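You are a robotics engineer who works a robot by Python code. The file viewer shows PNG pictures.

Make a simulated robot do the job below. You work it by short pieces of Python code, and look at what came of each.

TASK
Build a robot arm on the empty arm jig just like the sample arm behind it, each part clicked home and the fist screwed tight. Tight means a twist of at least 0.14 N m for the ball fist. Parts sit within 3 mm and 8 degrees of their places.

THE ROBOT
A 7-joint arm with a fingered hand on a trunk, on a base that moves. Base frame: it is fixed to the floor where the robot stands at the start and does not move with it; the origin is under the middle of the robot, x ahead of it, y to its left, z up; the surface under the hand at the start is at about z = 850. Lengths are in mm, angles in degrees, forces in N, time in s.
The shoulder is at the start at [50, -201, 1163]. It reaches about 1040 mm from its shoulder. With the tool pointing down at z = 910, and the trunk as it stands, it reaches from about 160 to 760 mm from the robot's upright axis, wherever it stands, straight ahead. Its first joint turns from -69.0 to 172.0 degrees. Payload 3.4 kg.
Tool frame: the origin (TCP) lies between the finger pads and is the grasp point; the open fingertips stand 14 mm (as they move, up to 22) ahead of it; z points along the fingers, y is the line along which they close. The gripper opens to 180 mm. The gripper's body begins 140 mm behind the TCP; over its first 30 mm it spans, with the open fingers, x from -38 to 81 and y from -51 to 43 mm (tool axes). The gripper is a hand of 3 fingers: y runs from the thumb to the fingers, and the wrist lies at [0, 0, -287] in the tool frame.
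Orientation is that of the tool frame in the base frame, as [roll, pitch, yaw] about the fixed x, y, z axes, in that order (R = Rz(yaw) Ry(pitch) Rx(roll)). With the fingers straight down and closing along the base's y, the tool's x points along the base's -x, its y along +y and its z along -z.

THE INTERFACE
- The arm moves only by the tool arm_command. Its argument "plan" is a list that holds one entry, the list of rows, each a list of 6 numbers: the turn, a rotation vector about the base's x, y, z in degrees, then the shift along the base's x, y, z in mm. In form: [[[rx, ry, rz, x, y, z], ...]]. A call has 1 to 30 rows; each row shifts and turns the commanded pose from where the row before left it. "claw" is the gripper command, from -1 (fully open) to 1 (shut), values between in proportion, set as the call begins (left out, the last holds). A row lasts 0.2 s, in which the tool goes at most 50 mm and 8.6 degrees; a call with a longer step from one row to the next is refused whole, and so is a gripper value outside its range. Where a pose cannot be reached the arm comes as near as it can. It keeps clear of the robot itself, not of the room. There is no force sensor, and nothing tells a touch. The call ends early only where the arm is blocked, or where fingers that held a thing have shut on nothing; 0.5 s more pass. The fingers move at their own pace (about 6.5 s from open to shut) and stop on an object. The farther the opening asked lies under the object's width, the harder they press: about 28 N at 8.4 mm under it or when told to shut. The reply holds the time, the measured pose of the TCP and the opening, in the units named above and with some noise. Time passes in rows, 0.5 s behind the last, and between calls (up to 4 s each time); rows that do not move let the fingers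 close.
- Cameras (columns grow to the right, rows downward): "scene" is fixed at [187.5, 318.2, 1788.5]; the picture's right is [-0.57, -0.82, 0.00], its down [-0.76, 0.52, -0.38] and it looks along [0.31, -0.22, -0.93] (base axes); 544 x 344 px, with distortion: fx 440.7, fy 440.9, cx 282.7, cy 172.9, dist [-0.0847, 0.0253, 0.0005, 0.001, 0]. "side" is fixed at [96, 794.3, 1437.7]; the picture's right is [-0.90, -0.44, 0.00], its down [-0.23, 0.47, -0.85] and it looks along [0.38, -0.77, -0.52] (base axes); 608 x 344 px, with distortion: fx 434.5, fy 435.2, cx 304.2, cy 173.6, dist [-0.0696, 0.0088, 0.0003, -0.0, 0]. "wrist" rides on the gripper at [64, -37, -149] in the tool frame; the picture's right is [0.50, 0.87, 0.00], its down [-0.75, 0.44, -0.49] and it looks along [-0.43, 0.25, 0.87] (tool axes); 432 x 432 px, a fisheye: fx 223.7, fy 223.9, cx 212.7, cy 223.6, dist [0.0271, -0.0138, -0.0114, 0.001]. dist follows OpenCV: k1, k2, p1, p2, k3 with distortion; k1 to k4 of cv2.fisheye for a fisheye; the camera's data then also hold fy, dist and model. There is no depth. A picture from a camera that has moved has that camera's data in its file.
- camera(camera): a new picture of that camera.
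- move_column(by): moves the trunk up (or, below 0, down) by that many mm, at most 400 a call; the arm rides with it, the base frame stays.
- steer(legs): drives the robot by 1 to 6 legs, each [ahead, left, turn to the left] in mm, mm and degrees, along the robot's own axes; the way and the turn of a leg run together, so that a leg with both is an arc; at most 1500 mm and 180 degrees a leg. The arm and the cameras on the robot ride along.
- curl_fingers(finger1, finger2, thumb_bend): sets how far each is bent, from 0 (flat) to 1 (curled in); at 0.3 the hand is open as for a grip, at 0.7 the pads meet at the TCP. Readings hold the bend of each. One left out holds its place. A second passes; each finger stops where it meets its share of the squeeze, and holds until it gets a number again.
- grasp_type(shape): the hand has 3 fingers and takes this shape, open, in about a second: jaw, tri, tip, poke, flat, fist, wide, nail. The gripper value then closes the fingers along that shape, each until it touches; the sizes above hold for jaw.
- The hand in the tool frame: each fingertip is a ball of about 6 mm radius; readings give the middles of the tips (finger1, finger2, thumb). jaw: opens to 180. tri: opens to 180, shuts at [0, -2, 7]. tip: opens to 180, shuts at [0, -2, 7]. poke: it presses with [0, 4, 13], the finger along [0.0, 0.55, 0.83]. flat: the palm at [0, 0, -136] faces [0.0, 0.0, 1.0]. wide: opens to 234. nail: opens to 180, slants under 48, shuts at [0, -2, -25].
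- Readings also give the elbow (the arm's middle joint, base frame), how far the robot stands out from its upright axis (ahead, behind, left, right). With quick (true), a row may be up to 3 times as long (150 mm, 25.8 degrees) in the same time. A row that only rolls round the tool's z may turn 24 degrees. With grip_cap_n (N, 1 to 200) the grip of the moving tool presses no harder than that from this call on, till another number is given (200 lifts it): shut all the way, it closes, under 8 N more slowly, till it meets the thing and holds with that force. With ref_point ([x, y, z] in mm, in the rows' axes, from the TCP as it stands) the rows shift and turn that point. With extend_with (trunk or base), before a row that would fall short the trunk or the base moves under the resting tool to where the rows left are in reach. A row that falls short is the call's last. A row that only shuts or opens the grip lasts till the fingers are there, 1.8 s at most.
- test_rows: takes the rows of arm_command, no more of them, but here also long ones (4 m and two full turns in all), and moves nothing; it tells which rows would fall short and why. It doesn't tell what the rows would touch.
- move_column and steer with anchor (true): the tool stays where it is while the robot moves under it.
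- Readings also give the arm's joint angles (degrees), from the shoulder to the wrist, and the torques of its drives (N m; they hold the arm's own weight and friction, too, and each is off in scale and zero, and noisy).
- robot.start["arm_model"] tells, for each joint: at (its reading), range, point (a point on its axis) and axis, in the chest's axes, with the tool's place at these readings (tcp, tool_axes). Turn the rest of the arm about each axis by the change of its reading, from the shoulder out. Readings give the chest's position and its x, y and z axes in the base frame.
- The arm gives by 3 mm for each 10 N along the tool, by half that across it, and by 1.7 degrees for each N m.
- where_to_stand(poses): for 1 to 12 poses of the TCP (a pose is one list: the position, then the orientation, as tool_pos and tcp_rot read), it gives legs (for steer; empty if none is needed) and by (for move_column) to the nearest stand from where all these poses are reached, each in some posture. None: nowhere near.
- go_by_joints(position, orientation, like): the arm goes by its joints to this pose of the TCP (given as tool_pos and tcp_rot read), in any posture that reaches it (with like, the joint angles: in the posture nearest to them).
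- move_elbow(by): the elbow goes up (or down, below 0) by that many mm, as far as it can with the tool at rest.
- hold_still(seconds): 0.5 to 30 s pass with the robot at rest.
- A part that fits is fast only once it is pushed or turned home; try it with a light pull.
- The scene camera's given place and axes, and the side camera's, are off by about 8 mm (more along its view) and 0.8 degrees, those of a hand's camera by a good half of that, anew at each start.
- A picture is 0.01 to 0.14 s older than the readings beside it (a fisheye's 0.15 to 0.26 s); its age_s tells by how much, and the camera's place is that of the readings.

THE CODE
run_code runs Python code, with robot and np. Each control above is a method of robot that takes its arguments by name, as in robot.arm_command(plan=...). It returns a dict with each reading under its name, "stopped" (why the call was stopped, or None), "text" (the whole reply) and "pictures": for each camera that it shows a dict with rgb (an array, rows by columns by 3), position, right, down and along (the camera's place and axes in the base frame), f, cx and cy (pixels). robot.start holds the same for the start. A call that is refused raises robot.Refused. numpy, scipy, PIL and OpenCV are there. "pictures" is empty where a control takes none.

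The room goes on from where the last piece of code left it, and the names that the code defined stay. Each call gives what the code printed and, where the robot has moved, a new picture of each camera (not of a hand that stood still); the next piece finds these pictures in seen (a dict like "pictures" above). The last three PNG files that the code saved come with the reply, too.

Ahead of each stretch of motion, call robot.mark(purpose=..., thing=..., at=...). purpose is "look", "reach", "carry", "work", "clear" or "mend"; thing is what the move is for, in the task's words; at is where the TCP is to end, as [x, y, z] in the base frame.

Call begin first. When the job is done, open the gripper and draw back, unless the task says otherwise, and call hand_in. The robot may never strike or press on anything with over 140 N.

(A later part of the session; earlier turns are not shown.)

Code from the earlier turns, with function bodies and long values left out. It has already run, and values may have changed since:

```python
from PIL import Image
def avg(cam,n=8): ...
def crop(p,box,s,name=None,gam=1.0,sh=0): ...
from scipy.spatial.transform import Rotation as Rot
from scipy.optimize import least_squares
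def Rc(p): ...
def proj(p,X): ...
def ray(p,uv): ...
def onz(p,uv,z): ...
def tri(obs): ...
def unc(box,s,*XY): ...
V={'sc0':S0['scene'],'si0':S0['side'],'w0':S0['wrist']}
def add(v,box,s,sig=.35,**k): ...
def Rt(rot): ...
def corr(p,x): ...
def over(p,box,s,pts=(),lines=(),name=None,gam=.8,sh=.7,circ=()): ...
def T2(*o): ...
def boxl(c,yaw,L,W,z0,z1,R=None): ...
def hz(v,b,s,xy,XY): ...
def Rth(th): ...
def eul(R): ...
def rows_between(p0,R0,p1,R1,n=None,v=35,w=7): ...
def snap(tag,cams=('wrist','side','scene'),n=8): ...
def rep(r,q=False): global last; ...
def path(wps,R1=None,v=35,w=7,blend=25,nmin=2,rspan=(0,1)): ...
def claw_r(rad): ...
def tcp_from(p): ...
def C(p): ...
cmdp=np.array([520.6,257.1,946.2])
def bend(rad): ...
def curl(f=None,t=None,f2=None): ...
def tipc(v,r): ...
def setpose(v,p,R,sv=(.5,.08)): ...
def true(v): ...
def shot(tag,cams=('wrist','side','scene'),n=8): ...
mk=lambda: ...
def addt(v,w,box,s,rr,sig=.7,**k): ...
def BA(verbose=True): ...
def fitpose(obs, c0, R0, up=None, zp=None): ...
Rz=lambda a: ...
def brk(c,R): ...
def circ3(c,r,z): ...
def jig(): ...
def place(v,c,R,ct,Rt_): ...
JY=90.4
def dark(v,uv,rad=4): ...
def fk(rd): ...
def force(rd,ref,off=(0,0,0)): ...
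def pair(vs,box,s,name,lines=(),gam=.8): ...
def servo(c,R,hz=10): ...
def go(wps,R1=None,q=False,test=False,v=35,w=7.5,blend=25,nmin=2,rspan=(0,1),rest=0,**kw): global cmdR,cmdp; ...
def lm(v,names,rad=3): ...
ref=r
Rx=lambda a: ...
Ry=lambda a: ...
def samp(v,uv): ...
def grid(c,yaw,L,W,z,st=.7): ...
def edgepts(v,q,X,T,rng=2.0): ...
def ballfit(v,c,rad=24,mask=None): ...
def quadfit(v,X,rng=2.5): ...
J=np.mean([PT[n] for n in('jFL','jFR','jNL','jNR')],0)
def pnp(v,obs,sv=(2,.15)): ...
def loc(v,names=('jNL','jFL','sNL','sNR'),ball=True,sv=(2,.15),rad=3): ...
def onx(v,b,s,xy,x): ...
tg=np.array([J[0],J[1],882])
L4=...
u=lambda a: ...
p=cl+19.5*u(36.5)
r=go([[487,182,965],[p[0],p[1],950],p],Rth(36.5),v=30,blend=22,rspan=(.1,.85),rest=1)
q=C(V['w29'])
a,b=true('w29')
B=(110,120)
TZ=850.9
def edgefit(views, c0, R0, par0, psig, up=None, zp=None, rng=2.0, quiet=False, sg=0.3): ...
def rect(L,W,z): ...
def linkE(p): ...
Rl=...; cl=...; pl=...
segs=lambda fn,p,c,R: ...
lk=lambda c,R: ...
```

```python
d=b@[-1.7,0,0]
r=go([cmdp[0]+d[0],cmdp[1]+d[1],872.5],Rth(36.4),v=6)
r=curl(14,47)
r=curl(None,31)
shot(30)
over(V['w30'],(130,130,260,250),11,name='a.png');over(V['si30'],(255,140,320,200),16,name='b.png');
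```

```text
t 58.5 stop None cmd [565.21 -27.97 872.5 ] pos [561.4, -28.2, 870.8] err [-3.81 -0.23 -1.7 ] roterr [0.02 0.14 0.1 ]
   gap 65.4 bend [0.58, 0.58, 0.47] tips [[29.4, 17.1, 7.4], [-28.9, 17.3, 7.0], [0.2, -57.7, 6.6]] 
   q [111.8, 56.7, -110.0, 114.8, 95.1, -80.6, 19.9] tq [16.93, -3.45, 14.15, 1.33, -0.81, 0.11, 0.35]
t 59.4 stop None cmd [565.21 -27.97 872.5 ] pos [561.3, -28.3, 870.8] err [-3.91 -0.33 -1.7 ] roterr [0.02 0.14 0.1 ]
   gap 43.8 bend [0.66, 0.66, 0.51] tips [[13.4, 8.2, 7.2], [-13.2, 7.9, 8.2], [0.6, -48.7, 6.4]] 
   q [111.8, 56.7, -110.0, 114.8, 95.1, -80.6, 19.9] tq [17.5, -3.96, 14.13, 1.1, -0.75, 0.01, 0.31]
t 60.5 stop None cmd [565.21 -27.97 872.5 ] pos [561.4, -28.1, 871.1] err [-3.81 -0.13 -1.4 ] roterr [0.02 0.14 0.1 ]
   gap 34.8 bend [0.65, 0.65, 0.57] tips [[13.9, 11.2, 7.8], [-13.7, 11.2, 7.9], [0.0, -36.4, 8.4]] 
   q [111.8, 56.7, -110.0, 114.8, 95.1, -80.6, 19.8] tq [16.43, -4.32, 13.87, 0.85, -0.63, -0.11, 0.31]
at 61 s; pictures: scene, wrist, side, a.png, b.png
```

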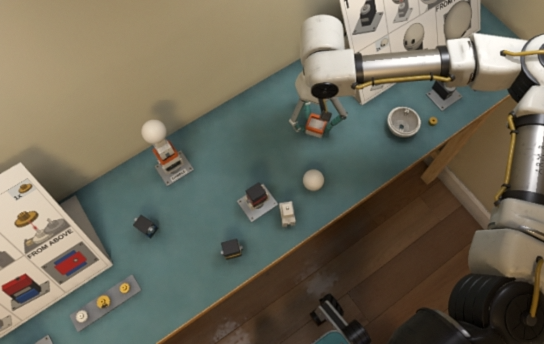

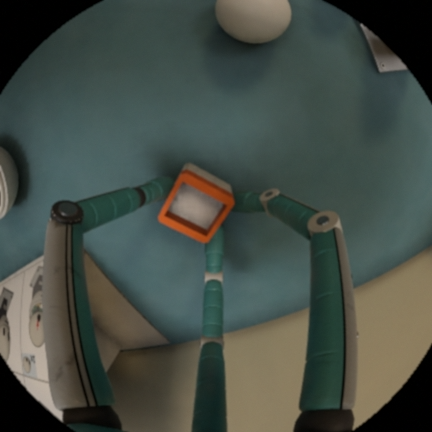

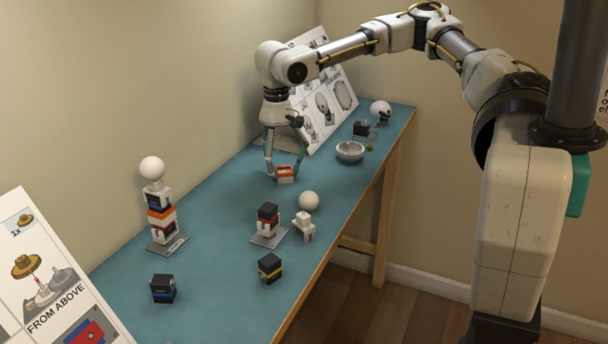

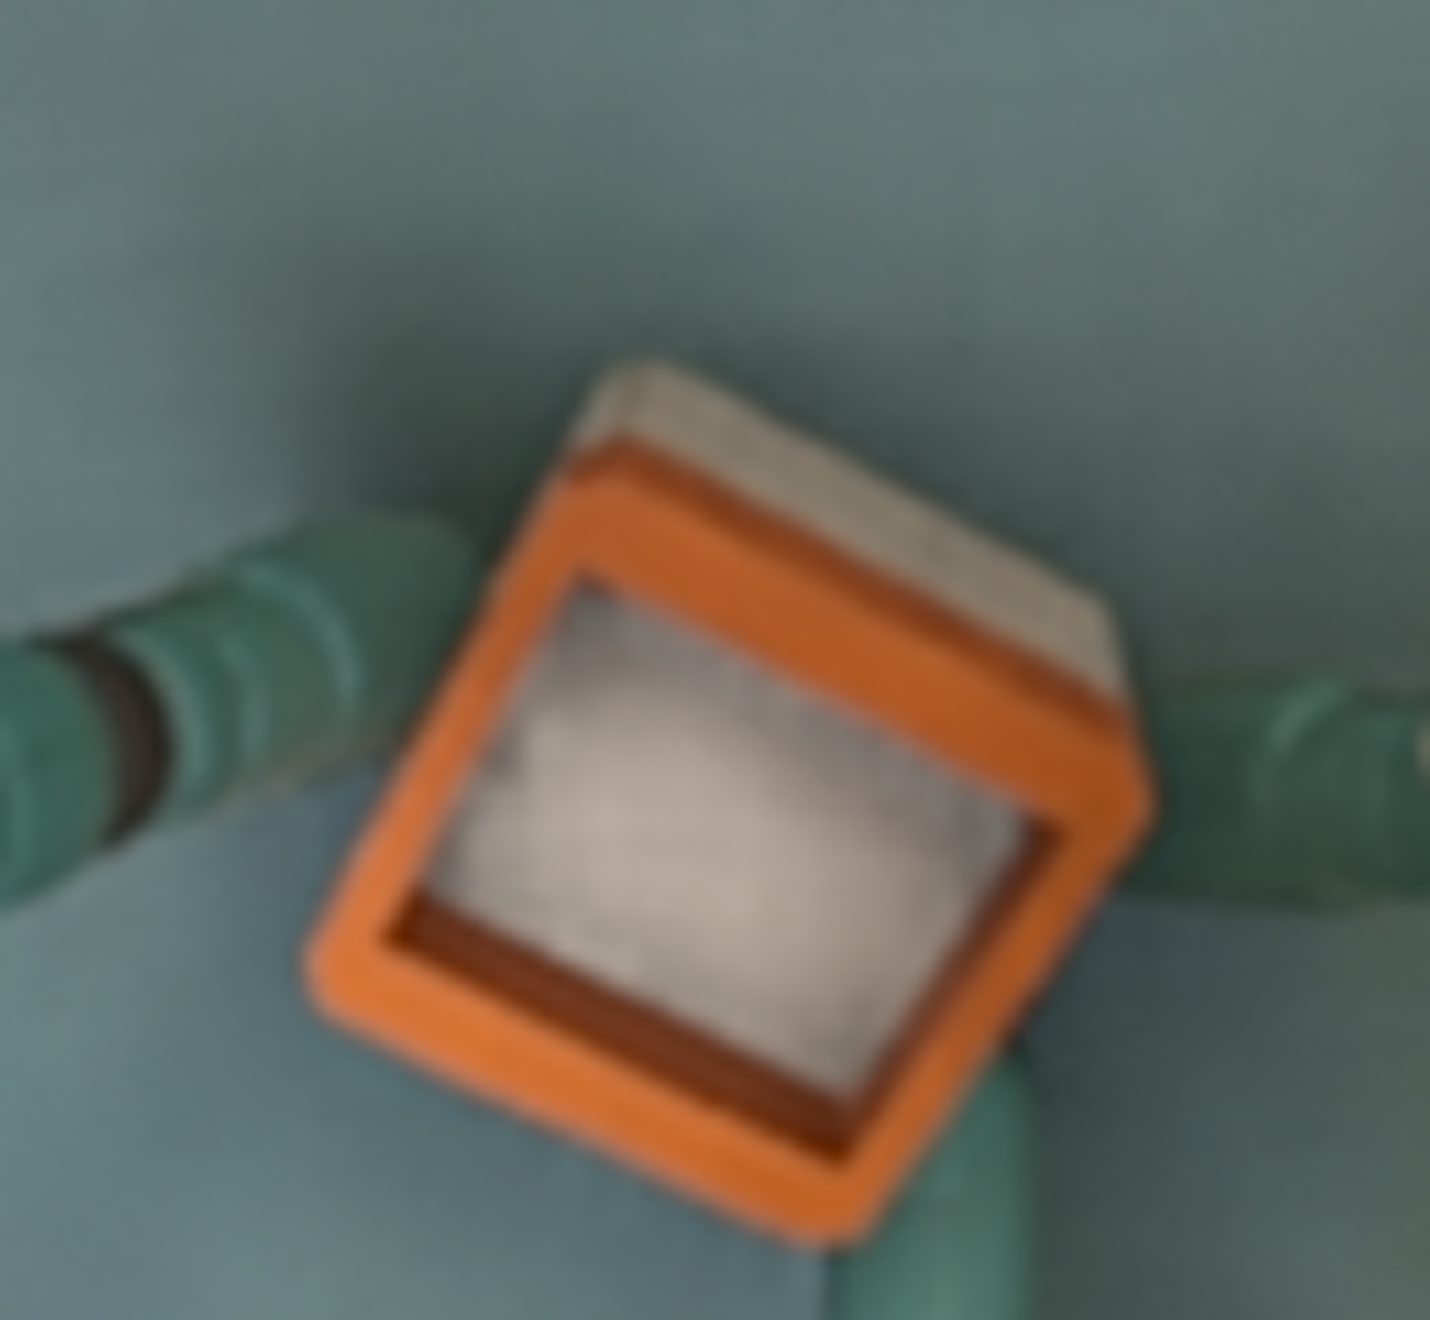

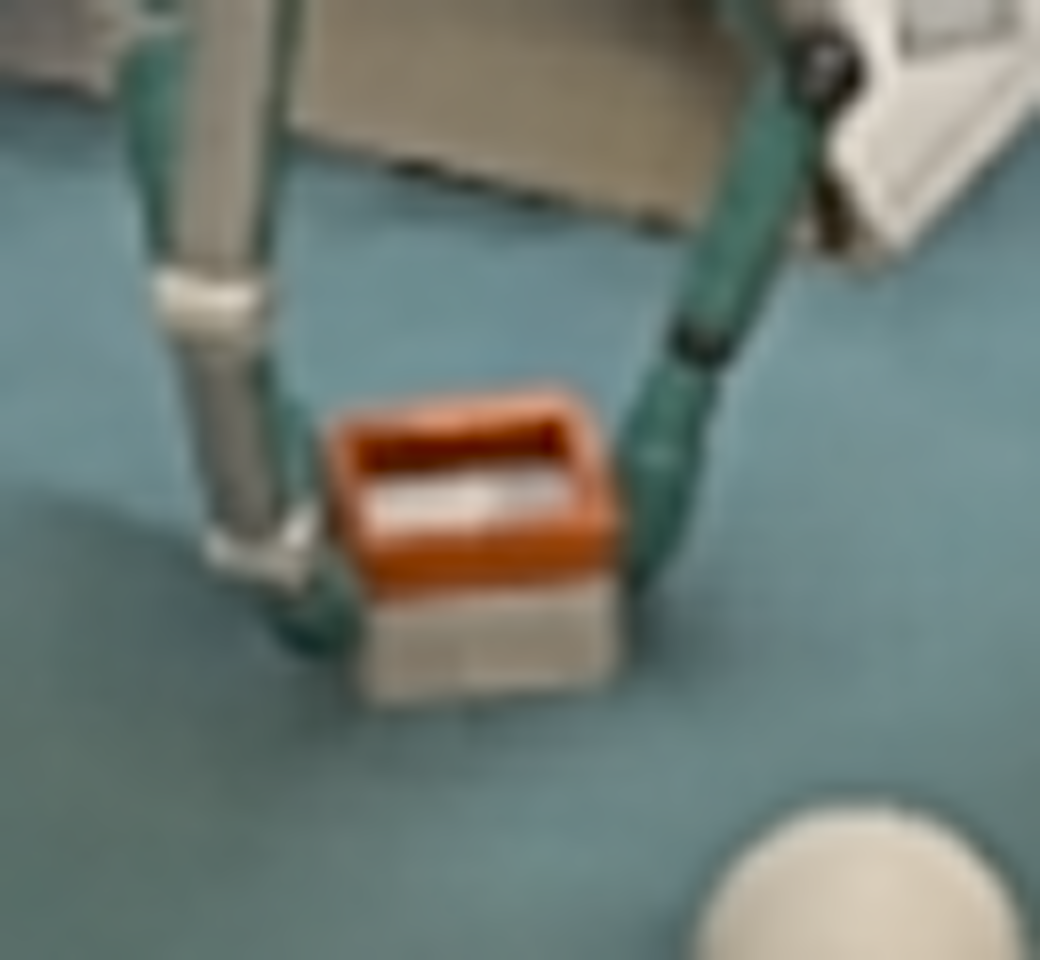

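```python
def linkfit(v,picks,B,s,z,yaw,zp=None,up=None):
    c0=np.r_[onz(C(V[v]),unc(B,s,*picks),z+28).mean(0)[:2],z]
    return edgefit({v:linkE},c0,Rz(yaw),pl,.05,zp=zp,up=up,rng=2.5)[:2]
cl,Rl=linkfit('w30',((574,561),(1072,830),(843,1172),(378,944)),(130,130),11,TZ,36.4)
yaw=lambda R:np.degrees(np.arctan2(R[1,0],R[0,0]))
p,R=place('w30',cl,Rz(yaw(Rl)),[J[0]+.6,J[1]+.3,935],Rz(JY-90));print(p)
robot.mark(purpose='carry',thing='link onto the red servo',at=[p[0],p[1],p[2]-21])
r=go([[cmdp[0],cmdp[1],975],[p[0],p[1],985],p],R,v=25,blend=40,rspan=(.15,.85),rest=1)
shot(31);loc('w31')
over(V['w31'],(125,115,265,255),10,pts=mk(),name='a.png');over(V['si31'],(240,175,300,245),16,name='b.png',gam=.6);over(V['sc31'],(225,160,285,220),16,name='c.png',gam=.6);
```

```text
pos [555.49 -34.76 852.13] yaw 36.71 lean [-0.28 -0.23] par [20.71 17.07 14.47 20.34 18.66 19.92] sd [0.37 0.21 0.45 0.54 0.63 0.35] 
  edge res px [-0.   -0.12  0.    0.    0.08  0.01  0.07  0.01  0.01  0.01] ok [10 10 10 10 10 10 10 10 10 10]
[486.64 182.5  955.37]
t 64.2 stop None cmd [486.64 182.5  955.37] pos [484.7, 184.2, 953.3] err [-1.94  1.7  -2.07] roterr [0.3  0.   0.21]
   gap 34.7 bend [0.65, 0.65, 0.57] tips [[14.7, 9.9, 7.9], [-13.9, 9.8, 7.7], [-0.2, -37.5, 7.9]] 
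   q [121.8, 35.4, -105.0, 124.6, 107.9, -78.9, 84.4] tq [18.35, -1.95, 13.14, -0.49, -0.84, 0.14, 0.25]
w31 true [487.15 184.71 954.66] minus cmd [ 0.51  2.21 -0.71] [ 0.12 -0.03  0.07] res [-0.8 -0.1  0.6  0.1 -0.1  0.1  0.1  0.3  0.3 -0.2]
at 64 s; pictures: scene, wrist, side, a.png, b.png, c.png
```

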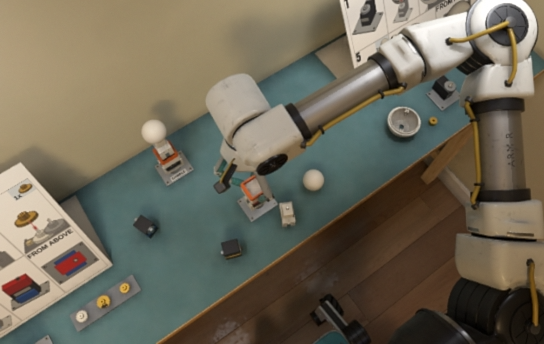

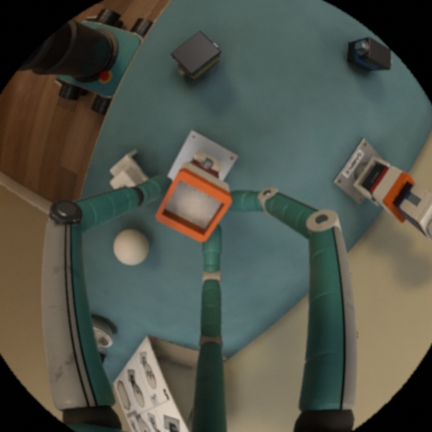

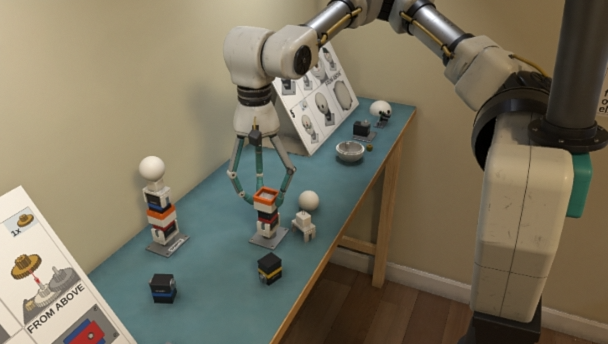

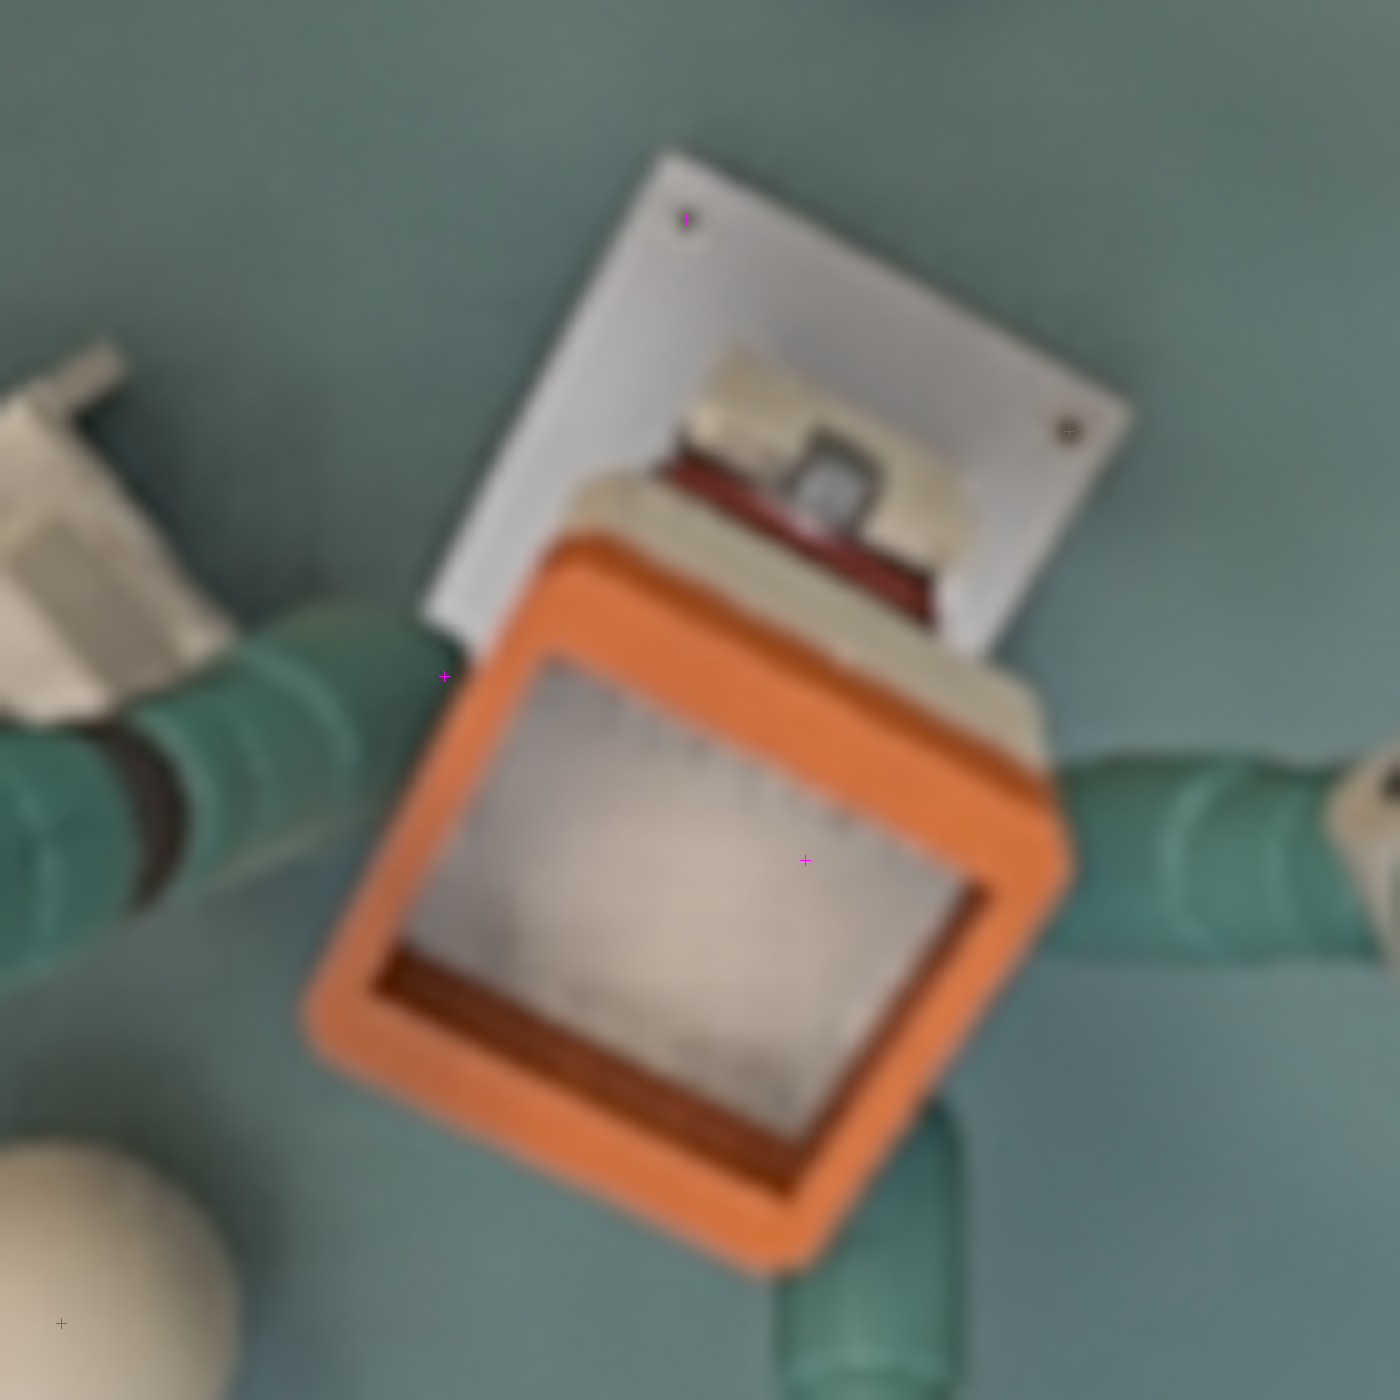

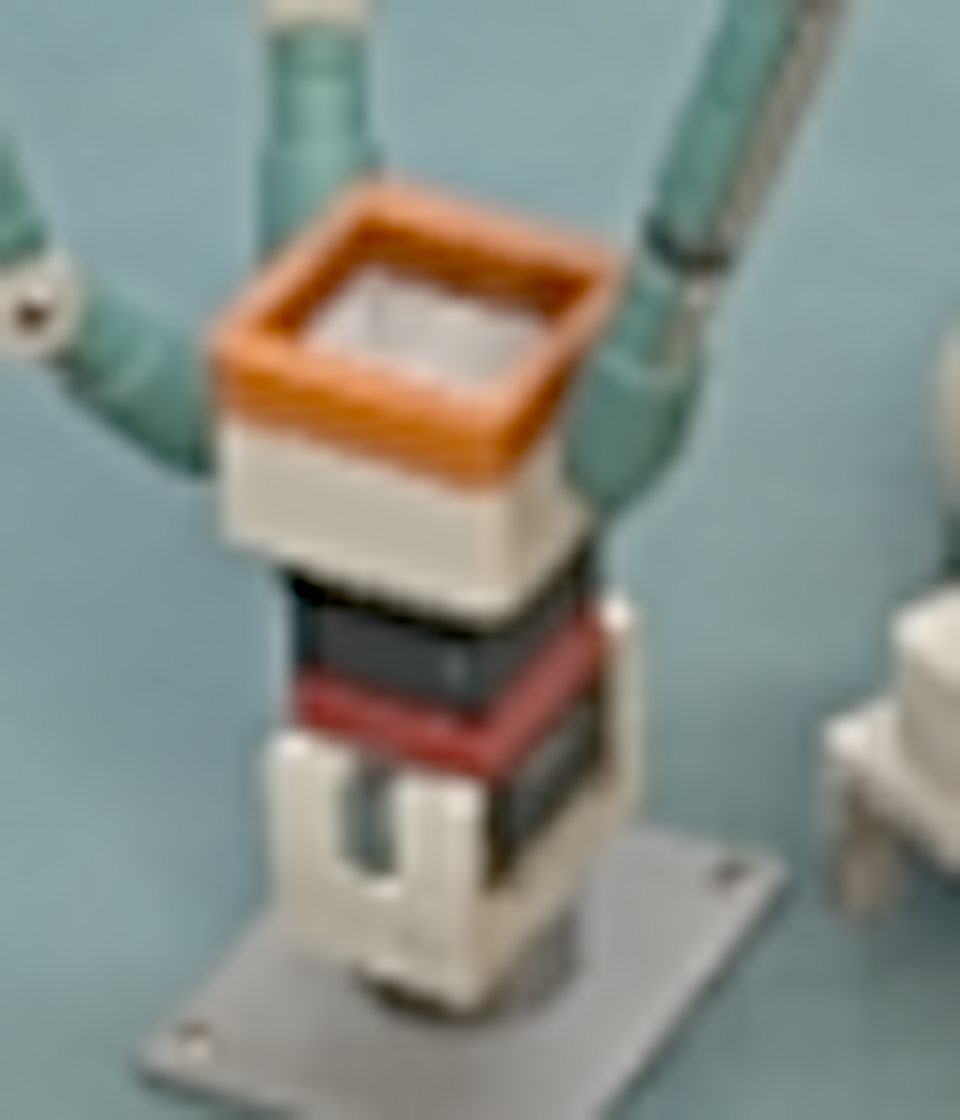

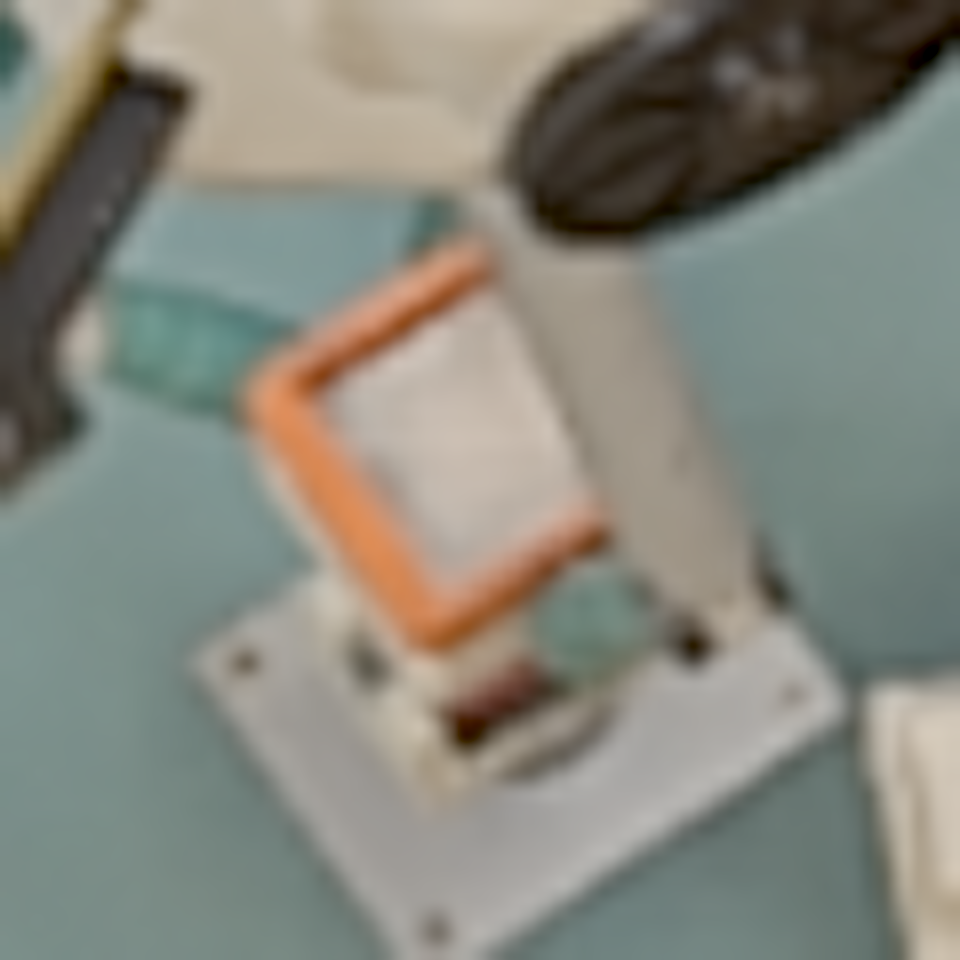

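```python
B=(125,115)
cl,Rl=linkfit('w31',((544,645),(996,886),(792,1202),(367,992)),B,10,934,0.4)
def linkS(p):
    o,il,iw,ob,fl,zo=p;O=rect(o,o,28);I=rect(il,iw,28)
    return [O[2],O[3],I[0],I[1],I[2],I[3],rect(ob,ob,0)[0],rect(o,o,zo)[0]]
cl,Rl,_=edgefit({'w31':linkE,'si31':linkS},cl,Rl,pl,.05)
edgefit({'w31':linkE,'si31':linkS},cl,Rl,pl,1)
def svE(p):
    T=rect(p[0],p[1],44.3);return [T[1],T[2],(T[0][1],(0,p[1],44.3))]
def svS(p):
    T=rect(p[0],p[1],44.3);return [T[1],T[2],((p[0],-p[1],44),(p[0],-p[1],26)),((-p[0],p[1],44),(-p[0],p[1],26))]
def svC(p):
    T=rect(p[0],p[1],44.3);return [T[1],T[2]]
cr,Rr,pr=edgefit({'w28':svE,'si29':svS,'sc29':svC},np.array([J[0],J[1],880.7]),Rz(JY),np.array([16.8,13.9]),.3,up=.2)
over(V['si31'],(240,175,300,245),16,name='b.png',gam=.6,lines=lk(cl,Rl)+servo(cr,Rr)[:6]);over(V['w31'],(150,130,245,245),11,name='a.png',gam=.6,lines=lk(cl,Rl)+servo(cr,Rr)[:6]);
```

```text
pos [473.5 184.8 934.2] yaw 0.15 lean [-0.93  0.35] par [20.69 17.08 14.47 20.34 18.66 19.92] sd [0.35 0.25 0.44 0.4  0.77 0.35] 
  edge res px [ 0.1  -0.06  0.02  0.01  0.02  0.03  0.06 -0.03 -0.01 -0.1 ] ok [10 10 10 10 10 10 10 10 10 10]
pos [474.9  183.31 931.08] yaw 0.64 lean [-3.24  0.86] par [20.96 17.11 14.55 20.41 18.67 19.91] sd [0.35 0.26 0.36 0.54 0.8  0.39] 
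  edge res px [ 0.08 -0.33 -0.23  0.02 -0.42 -0.53 -0.16 -0.04 -0.09 -0.26  0.12  0.05 -0.23 -0.24  0.1  -0.   -0.38 -0.42] ok [10 10 10 10 10  9 10 10 10 10  3  3  8  9 10 10 10 10]
pos [474.22 182.71 929.86] yaw 0.12 lean [-0.98  0.53] par [21.31 17.72 14.91 21.21 18.2  19.56] sd [0.39 0.33 0.4  0.84 0.93 0.4 ] 
  edge res px [ 0.05 -0.07 -0.02  0.    0.02 -0.04 -0.    0.06 -0.03  0.03  0.08  0.23 -0.03 -0.18 -0.07 -0.19  0.11 -0.01] ok [10 10 10 10 10 10 10 10 10 10  1  5  6 10 10 10 10 10]
pos [473.93 182.64 881.89] yaw 90.10 lean [-0.01 -0.  ] par [16.59 14.23] sd [0.22 0.47 0.59 0.2  0.2  0.73] 
  edge res px [-0.17 -0.14  0.15  0.21  0.24  0.13 -0.44  0.15 -0.02] ok [10 10 10 10 10 10 10 10 10]
at 64 s; pictures: b.png, a.png
```

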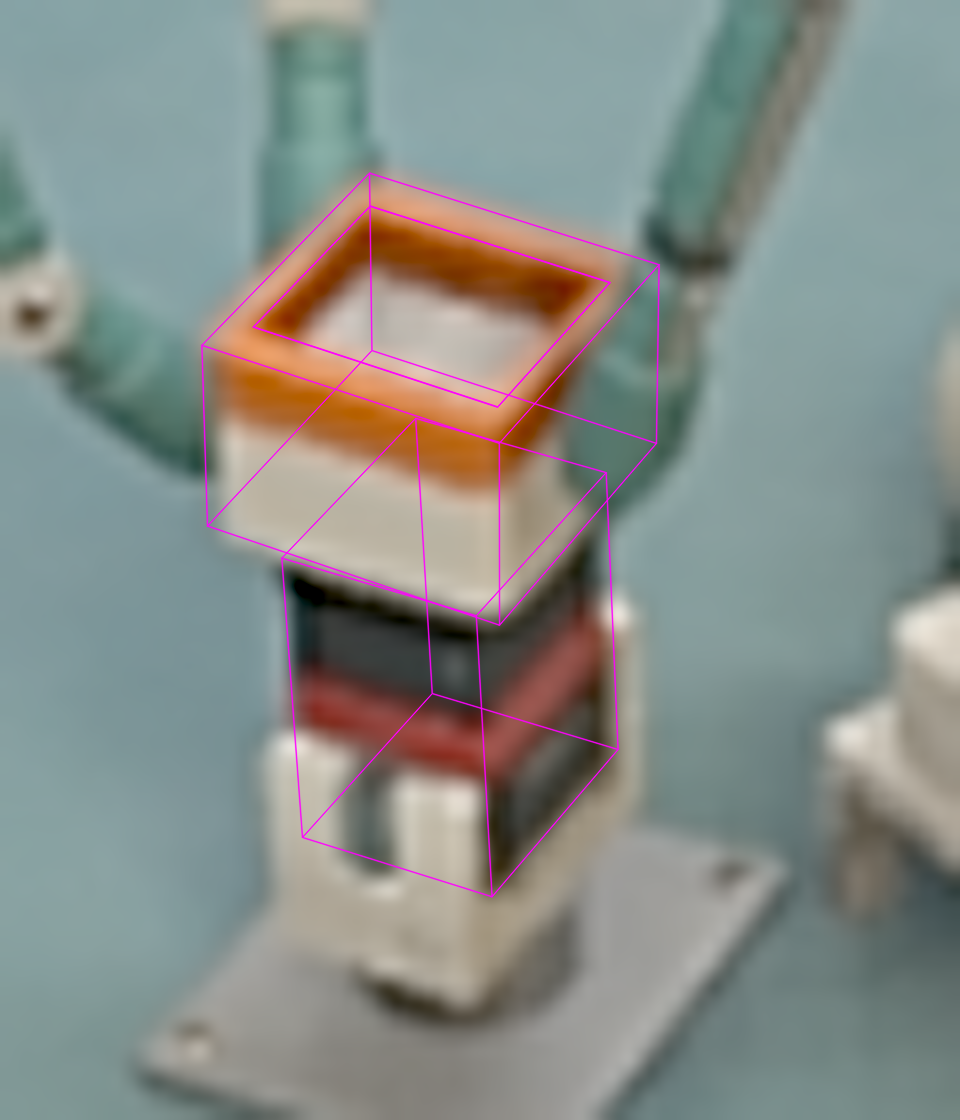

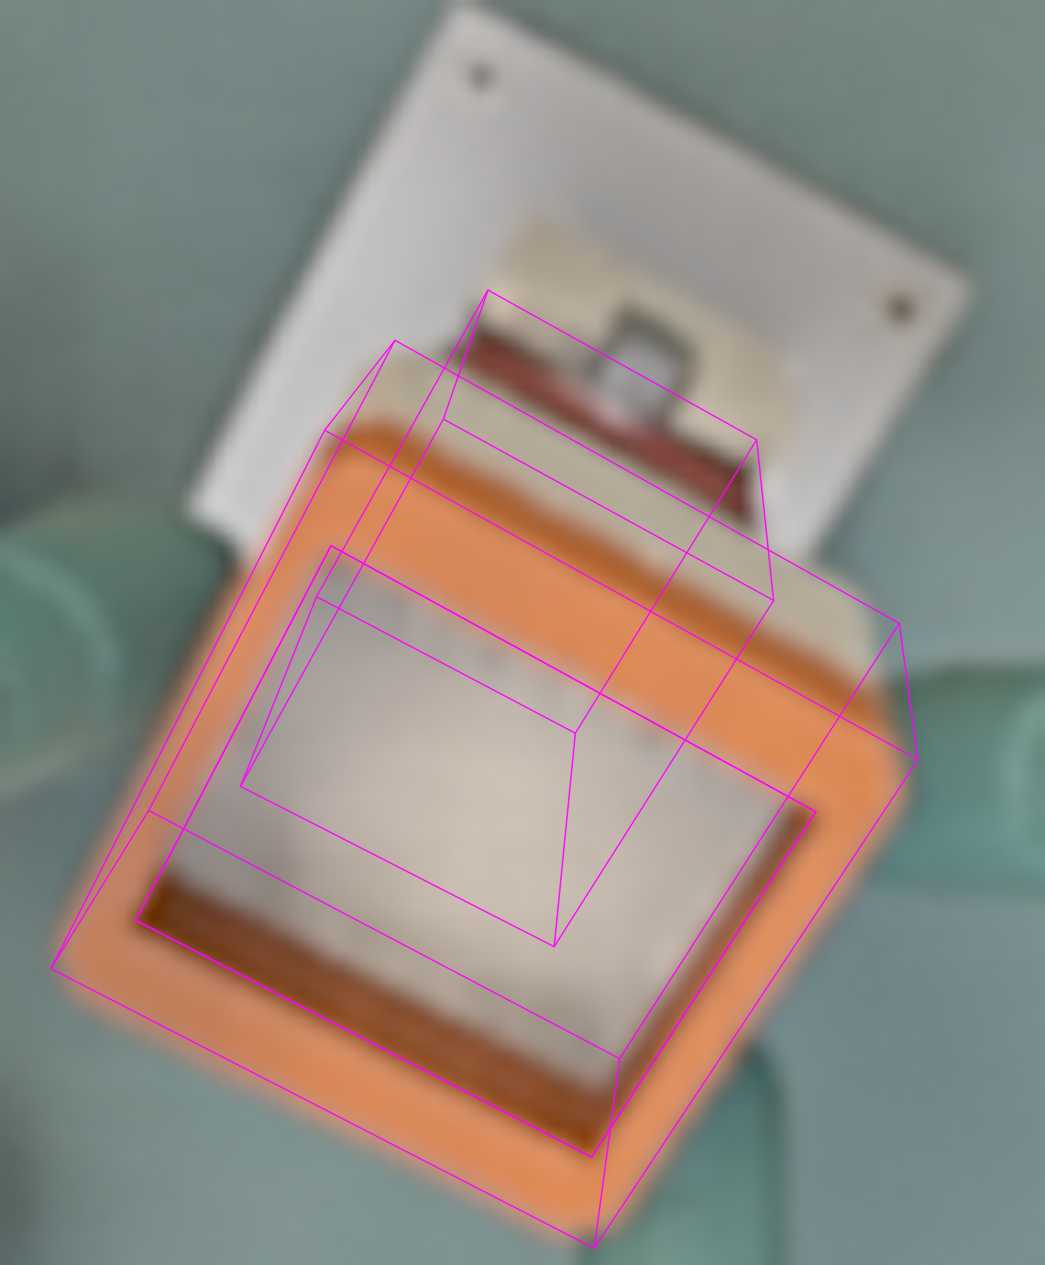

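```python
def linkauto(v,c,R,skip=()):
    e=(C(V[v])['position']-c)@R;dd=[e[1],-e[0],-e[1],e[0]]
    def fn(p):
        o,il,iw,ob,fl,zo,H=p;O=rect(o,o,H);I=rect(il,iw,H);S=[]
        for i in range(4):
            if i in skip:continue
            if dd[i]<19:S.append(O[i])
            sl=dd[i]/e[2]
            if sl>.3:S+=[rect(ob,ob,0)[i]]
            if sl>.05 or sl<-.3:S.append(I[i])
        return S
    return fn
c0=np.array([548.2,-38.3,850]);R0_=Rz(36.4);p0=np.array([21.1,17.4,14.7,20.8,18.5,19.7,27.5])
for vs in(['w25','w20','w4','w2','w1','w0','sc1','si0'],['w25','w20','w4','w2','w1','w0'],['sc1','si0'],['w25','w20','w4','w2','w1','w0','sc1','si0','w29']):
    edgefit({v:linkauto(v,c0,R0_) for v in vs},c0,R0_,p0,2,up=.05,rng=1.5)
```

```text
pos [548.96 -39.6  848.31] yaw 36.54 lean [-0.01 -0.01] par [21.88 19.62 15.89 19.72 18.5  19.7  26.73] sd [0.14 0.25 0.43 0.05 0.05 0.55] 
  edge res px [-0.08 -0.18 -0.06  0.28  0.15 -0.42 -0.1  -0.01 -0.2   0.12 -0.06  0.3  -0.1  -0.09  0.16  0.04  0.44  0.24  0.29 -0.28  0.32 -0.7   0.14  0.29  0.05 -0.27
  0.08  0.26 -0.   -0.14  0.14 -0.01 -0.03  0.02 -0.15 -0.31  0.11 -0.35  0.48 -0.41  0.23 -0.35 -0.2   0.   -0.34  0.01  0.29  0.03 -0.23 -0.37  0.09  0.26
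  0.15  0.11] ok [10  9  4  8  4 10  5 10 10  6  3  8  2  9  7 10 10 10 10  8 10  9  2 10 10  8  4  9  3  9  4 10 10  3 10 10 10 10  9 10 10 10 10  0 10 10 10 10 10 10  6  3 10
  9]
pos [549.16 -39.48 848.17] yaw 37.19 lean [-0.   -0.01] par [21.94 19.53 15.82 19.37 18.5  19.7  27.21] sd [0.15 0.3  0.49 0.05 0.05 0.61] 
  edge res px [-0.15 -0.13 -0.11  0.24  0.25 -0.29 -0.08 -0.03 -0.27  0.16 -0.07  0.22 -0.11 -0.04  0.13  0.03  0.41  0.09  0.33 -0.27  0.44 -0.62  0.14  0.23 -0.02 -0.28
  0.02  0.26 -0.05 -0.02  0.13 -0.05 -0.13  0.02 -0.18 -0.2   0.17 -0.34  0.42 -0.5   0.3  -0.21] ok [10  7  3  8  5 10  4 10 10  7  3  9  3 10  6 10 10 10 10  8 10  9  2 10 10  7  3  9  2  9  4 10 10  4 10 10 10 10 10 10 10 10]
pos [549.25 -40.33 847.5 ] yaw 35.25 lean [ 0. -0.] par [21.84 20.06 15.73 20.53 18.5  19.7  25.62] sd [0.48 0.63 0.93 0.05 0.05 1.2 ] 
  edge res px [-0.02  0.   -0.1  -0.14  0.1  -0.15  0.05  0.08  0.02  0.75 -0.37  0.19] ok [10  0 10 10 10 10 10 10  7 10 10  9]
pos [549.06 -39.27 849.34] yaw 36.66 lean [0. 0.] par [21.31 19.38 14.97 20.8  18.5  19.7  26.3 ] sd [0.09 0.13 0.32 0.05 0.05 0.35] 
  edge res px [-0.09 -0.16 -0.13  0.26  0.16 -0.46  0.27 -0.05 -0.17  0.04 -0.14  0.24 -0.09 -0.23  0.42  0.03  0.32 -0.06  0.23 -0.25  0.35 -0.7   0.    0.1   0.02 -0.05
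  0.16  0.27 -0.07 -0.17  0.   -0.14  0.24 -0.08 -0.35 -0.42 -0.15 -0.23  0.19 -0.25 -0.08 -0.45  0.09 -0.04 -0.25 -0.17  0.05 -0.08 -0.3  -0.63 -0.05  0.27
  0.13  0.35 -0.41  0.18  0.33  0.   -0.05  0.31  0.17] ok [10  8  3  9  4 10  8 10 10  6  3  9  2 10  7 10  9  9 10  9 10  9  0 10 10  7  5 10  2  9  0 10 10  4  9 10 10  9 10  7 10 10 10  3  8 10 10 10 10 10  5  3 10
  8 10 10 10  0 10 10 10]
at 64 s; pictures: none, as the robot has not moved
```

```python
LH=26.5
def linkE(p):
    o,il,iw,ob,fl,zo=p;O=rect(o,o,LH);I=rect(il,iw,LH)
    return [O[1],O[2],O[3],I[0],I[2],rect(ob,ob,0)[0],rect(il,iw,fl)[2],rect(il,iw,fl)[3],rect(o,o,zo)[0],I[1]]
_,_,pl=edgefit({'w29':linkE},np.array([549.1,-39.3,848.9]),Rz(36.4),np.array([21.1,17.4,14.75,20.7,17,18.4]),2,up=.1,zp=(848.9,.05))
lk=lambda c,R:boxl(c,0,2*pl[0],2*pl[0],0,LH,R)+boxl(c,0,2*pl[1],2*pl[2],LH,LH,R)
cl,Rl,_=edgefit({'w31':linkE},np.array([474.1,183,932]),Rz(.2),pl,.02)
ref=r
r=go(cmdp+[0,-.7,-5],v=1.8,rest=1);force(r,ref)
shot(32);loc('w32')
cl,Rl,_=edgefit({'w32':linkE},cl+true('w32')[0]-true('w31')[0],Rl,pl,.02)
over(V['si32'],(240,175,300,245),16,name='b.png',gam=.6,lines=lk(cl,Rl));over(V['sc32'],(225,160,285,220),16,name='c.png',gam=.6,lines=lk(cl,Rl));
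```

```text
pos [549.14 -39.36 848.9 ] yaw 36.32 lean [-0.    0.01] par [21.14 17.42 14.77 21.22 17.09 18.46] sd [0.11 0.1  0.05 0.1  0.1  0.34] 
  edge res px [ 0.1  -0.19  0.06 -0.08  0.11 -0.   -0.02  0.03  0.   -0.03] ok [10 10 10 10 10 10 10 10 10 10]
pos [473.88 183.6  932.93] yaw 0.15 lean [-0.85  0.22] par [21.14 17.42 14.77 21.22 17.08 18.46] sd [0.32 0.24 0.41 0.4  0.73 0.35] 
  edge res px [ 0.14 -0.08  0.05  0.01 -0.01  0.01  0.08 -0.04 -0.03 -0.11] ok [10 10 10 10 10  9 10 10 10 10]
t 65.4 stop None cmd [486.64 181.8  950.37] pos [484.0, 181.3, 948.8] err [-2.64 -0.5  -1.57] roterr [0.4  0.   0.21]
   gap 34.7 bend [0.65, 0.65, 0.57] tips [[14.7, 9.9, 7.9], [-13.9, 9.8, 7.7], [-0.2, -37.5, 7.9]] 
   q [121.4, 35.8, -105.3, 125.0, 107.3, -78.6, 84.5] tq [17.54, -1.89, 13.52, -0.47, -0.8, 0.09, 0.31]
   force on hand [0.18 0.05 0.01] dq7 torque 0.06 fk shift [-0.63 -2.12 -4.72]
w32 true [486.4  183.48 948.21] minus cmd [-0.24  1.68 -2.16] [ 0.15 -0.05  0.1 ] res [ 0.1 -0.4 -0.6  0.4  0.6  0.1  0.6 -0.3  0.5 -0.1]
pos [473.15 182.37 926.49] yaw 0.19 lean [-0.89  0.21] par [21.14 17.42 14.77 21.22 17.08 18.46] sd [0.32 0.24 0.41 0.4  0.73 0.35] 
  edge res px [ 0.15 -0.08  0.05  0.01 -0.01  0.02  0.08 -0.04 -0.03 -0.11] ok [10 10 10 10 10 10 10 10 10 10]
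at 65 s; pictures: scene, wrist, side, b.png, c.png
```

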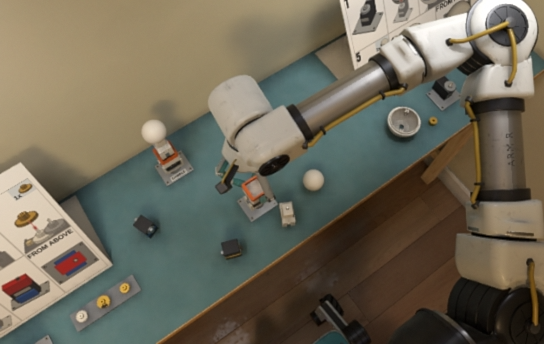

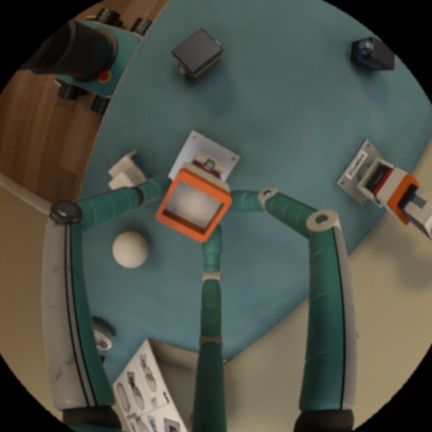

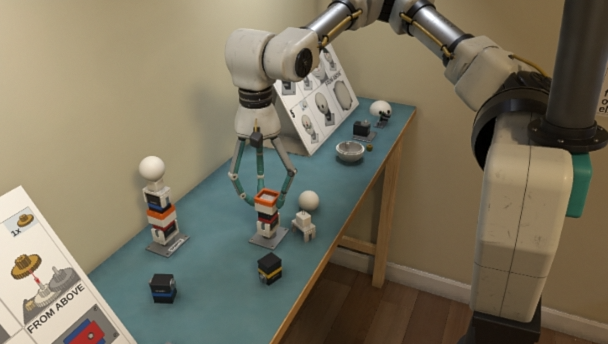

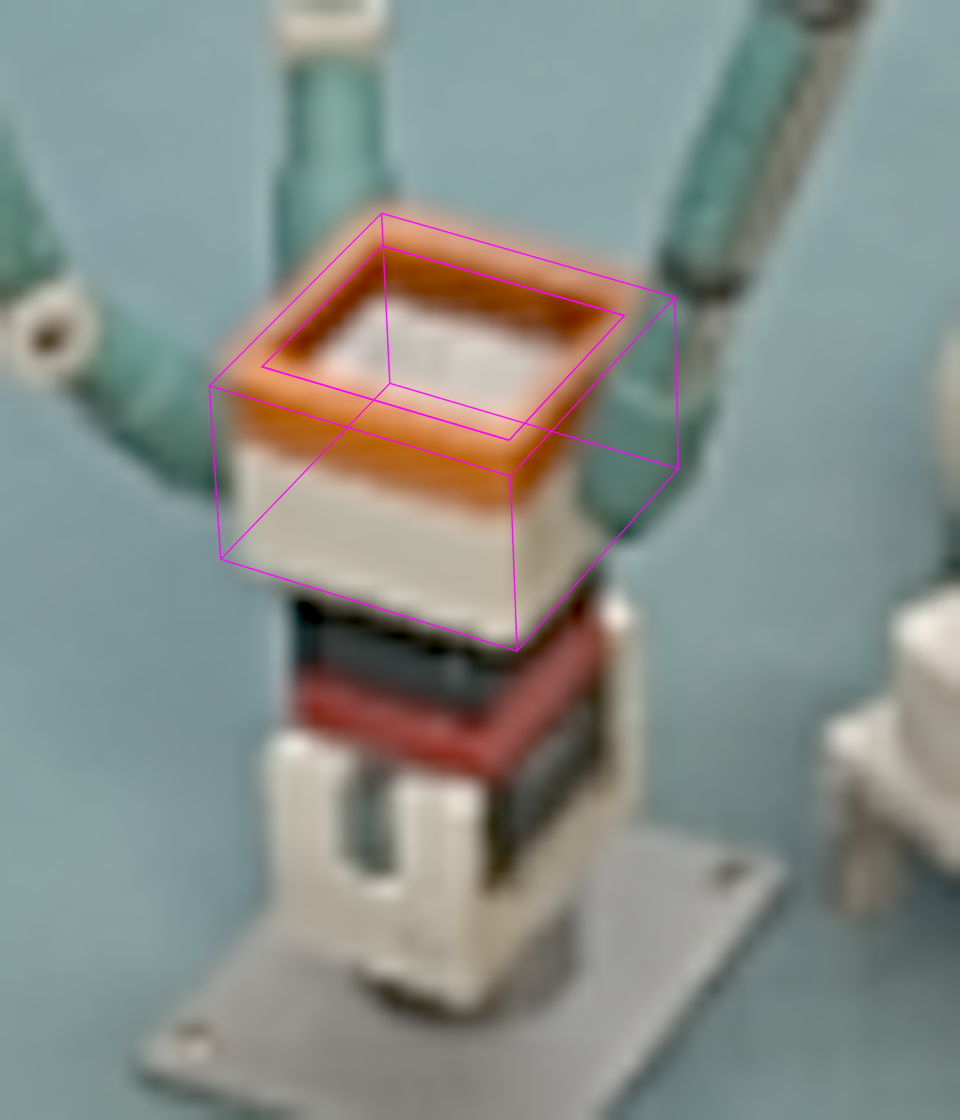

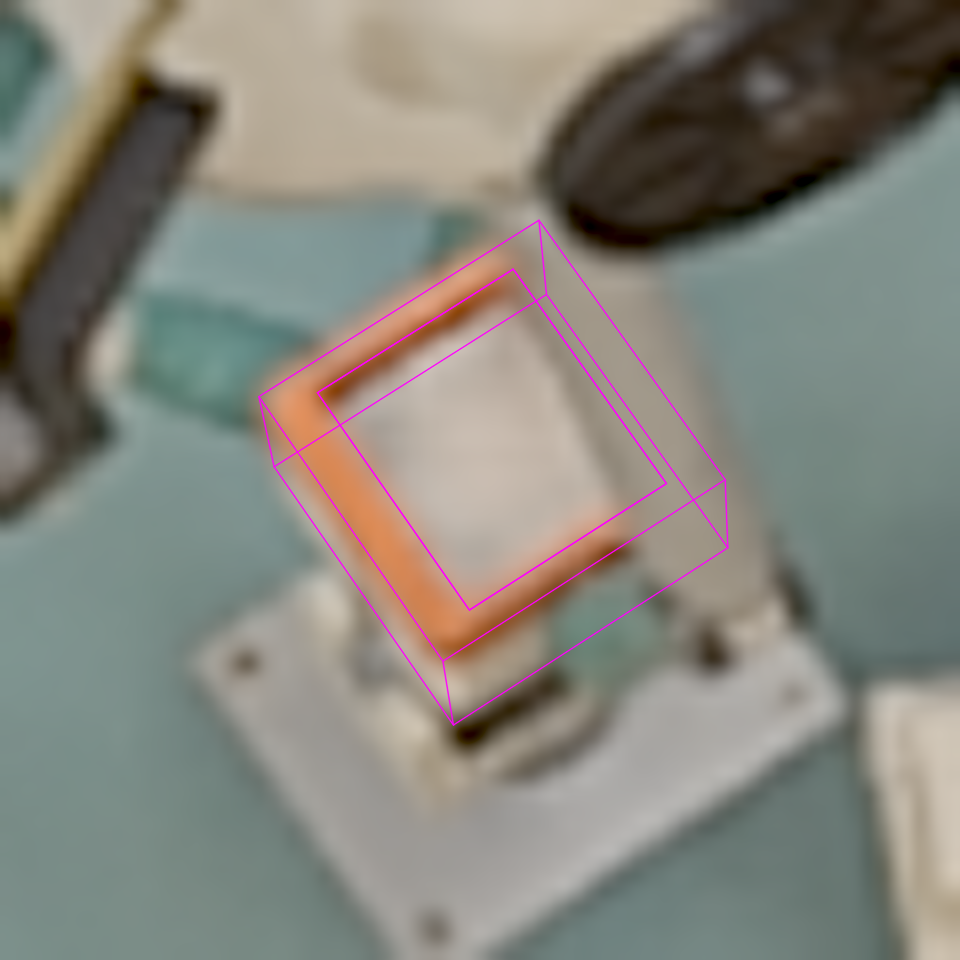

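```python
robot.mark(purpose='work',thing='push the link onto the red servo',at=[487.4,182.1,930])
r=go([cmdp+[.85,.3,0],cmdp+[.85,.3,-4.5]],v=1.2,blend=.4,rest=1);force(r,ref)
shot(33);loc('w33')
cl,Rl,_=edgefit({'w33':linkE},cl+true('w33')[0]-true('w32')[0],Rl,pl,.02)
over(V['si33'],(240,175,300,245),16,name='b.png',gam=.6,lines=lk(cl,Rl));over(V['w33'],(145,130,245,250),10,name='a.png',lines=segs(linkE,pl,cl,Rl));
```

```text
t 67.3 stop None cmd [487.49 182.1  945.87] pos [484.7, 180.6, 945.5] err [-2.79 -1.5  -0.37] roterr [0.4  0.   0.21]
   gap 34.7 bend [0.65, 0.65, 0.57] tips [[14.7, 9.9, 7.9], [-13.9, 9.8, 7.7], [-0.2, -37.5, 7.9]] 
   q [121.1, 35.8, -105.5, 125.0, 106.8, -78.4, 84.5] tq [17.55, -1.78, 13.14, -0.14, -0.73, 0.14, 0.36]
   force on hand [ 0.31 -0.07  0.68] dq7 torque 0.11 fk shift [ 0.48 -2.3  -7.67]
w33 true [487.49 183.11 945.84] minus cmd [ 0.    1.01 -0.04] [ 0.19 -0.07  0.1 ] res [-1.3 -0.2  0.8  0.6  0.4  0.1  0.4 -0.2  0.5 -0.5]
pos [474.31 181.93 924.18] yaw 0.16 lean [-0.99  0.26] par [21.14 17.42 14.77 21.22 17.09 18.46] sd [0.32 0.24 0.41 0.4  0.73 0.35] 
  edge res px [ 0.14 -0.07  0.04  0.05  0.11 -0.03 -0.06 -0.03 -0.03 -0.11] ok [10 10 10 10 10 10 10 10 10 10]
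at 67 s; pictures: scene, wrist, side, b.png, a.png
```

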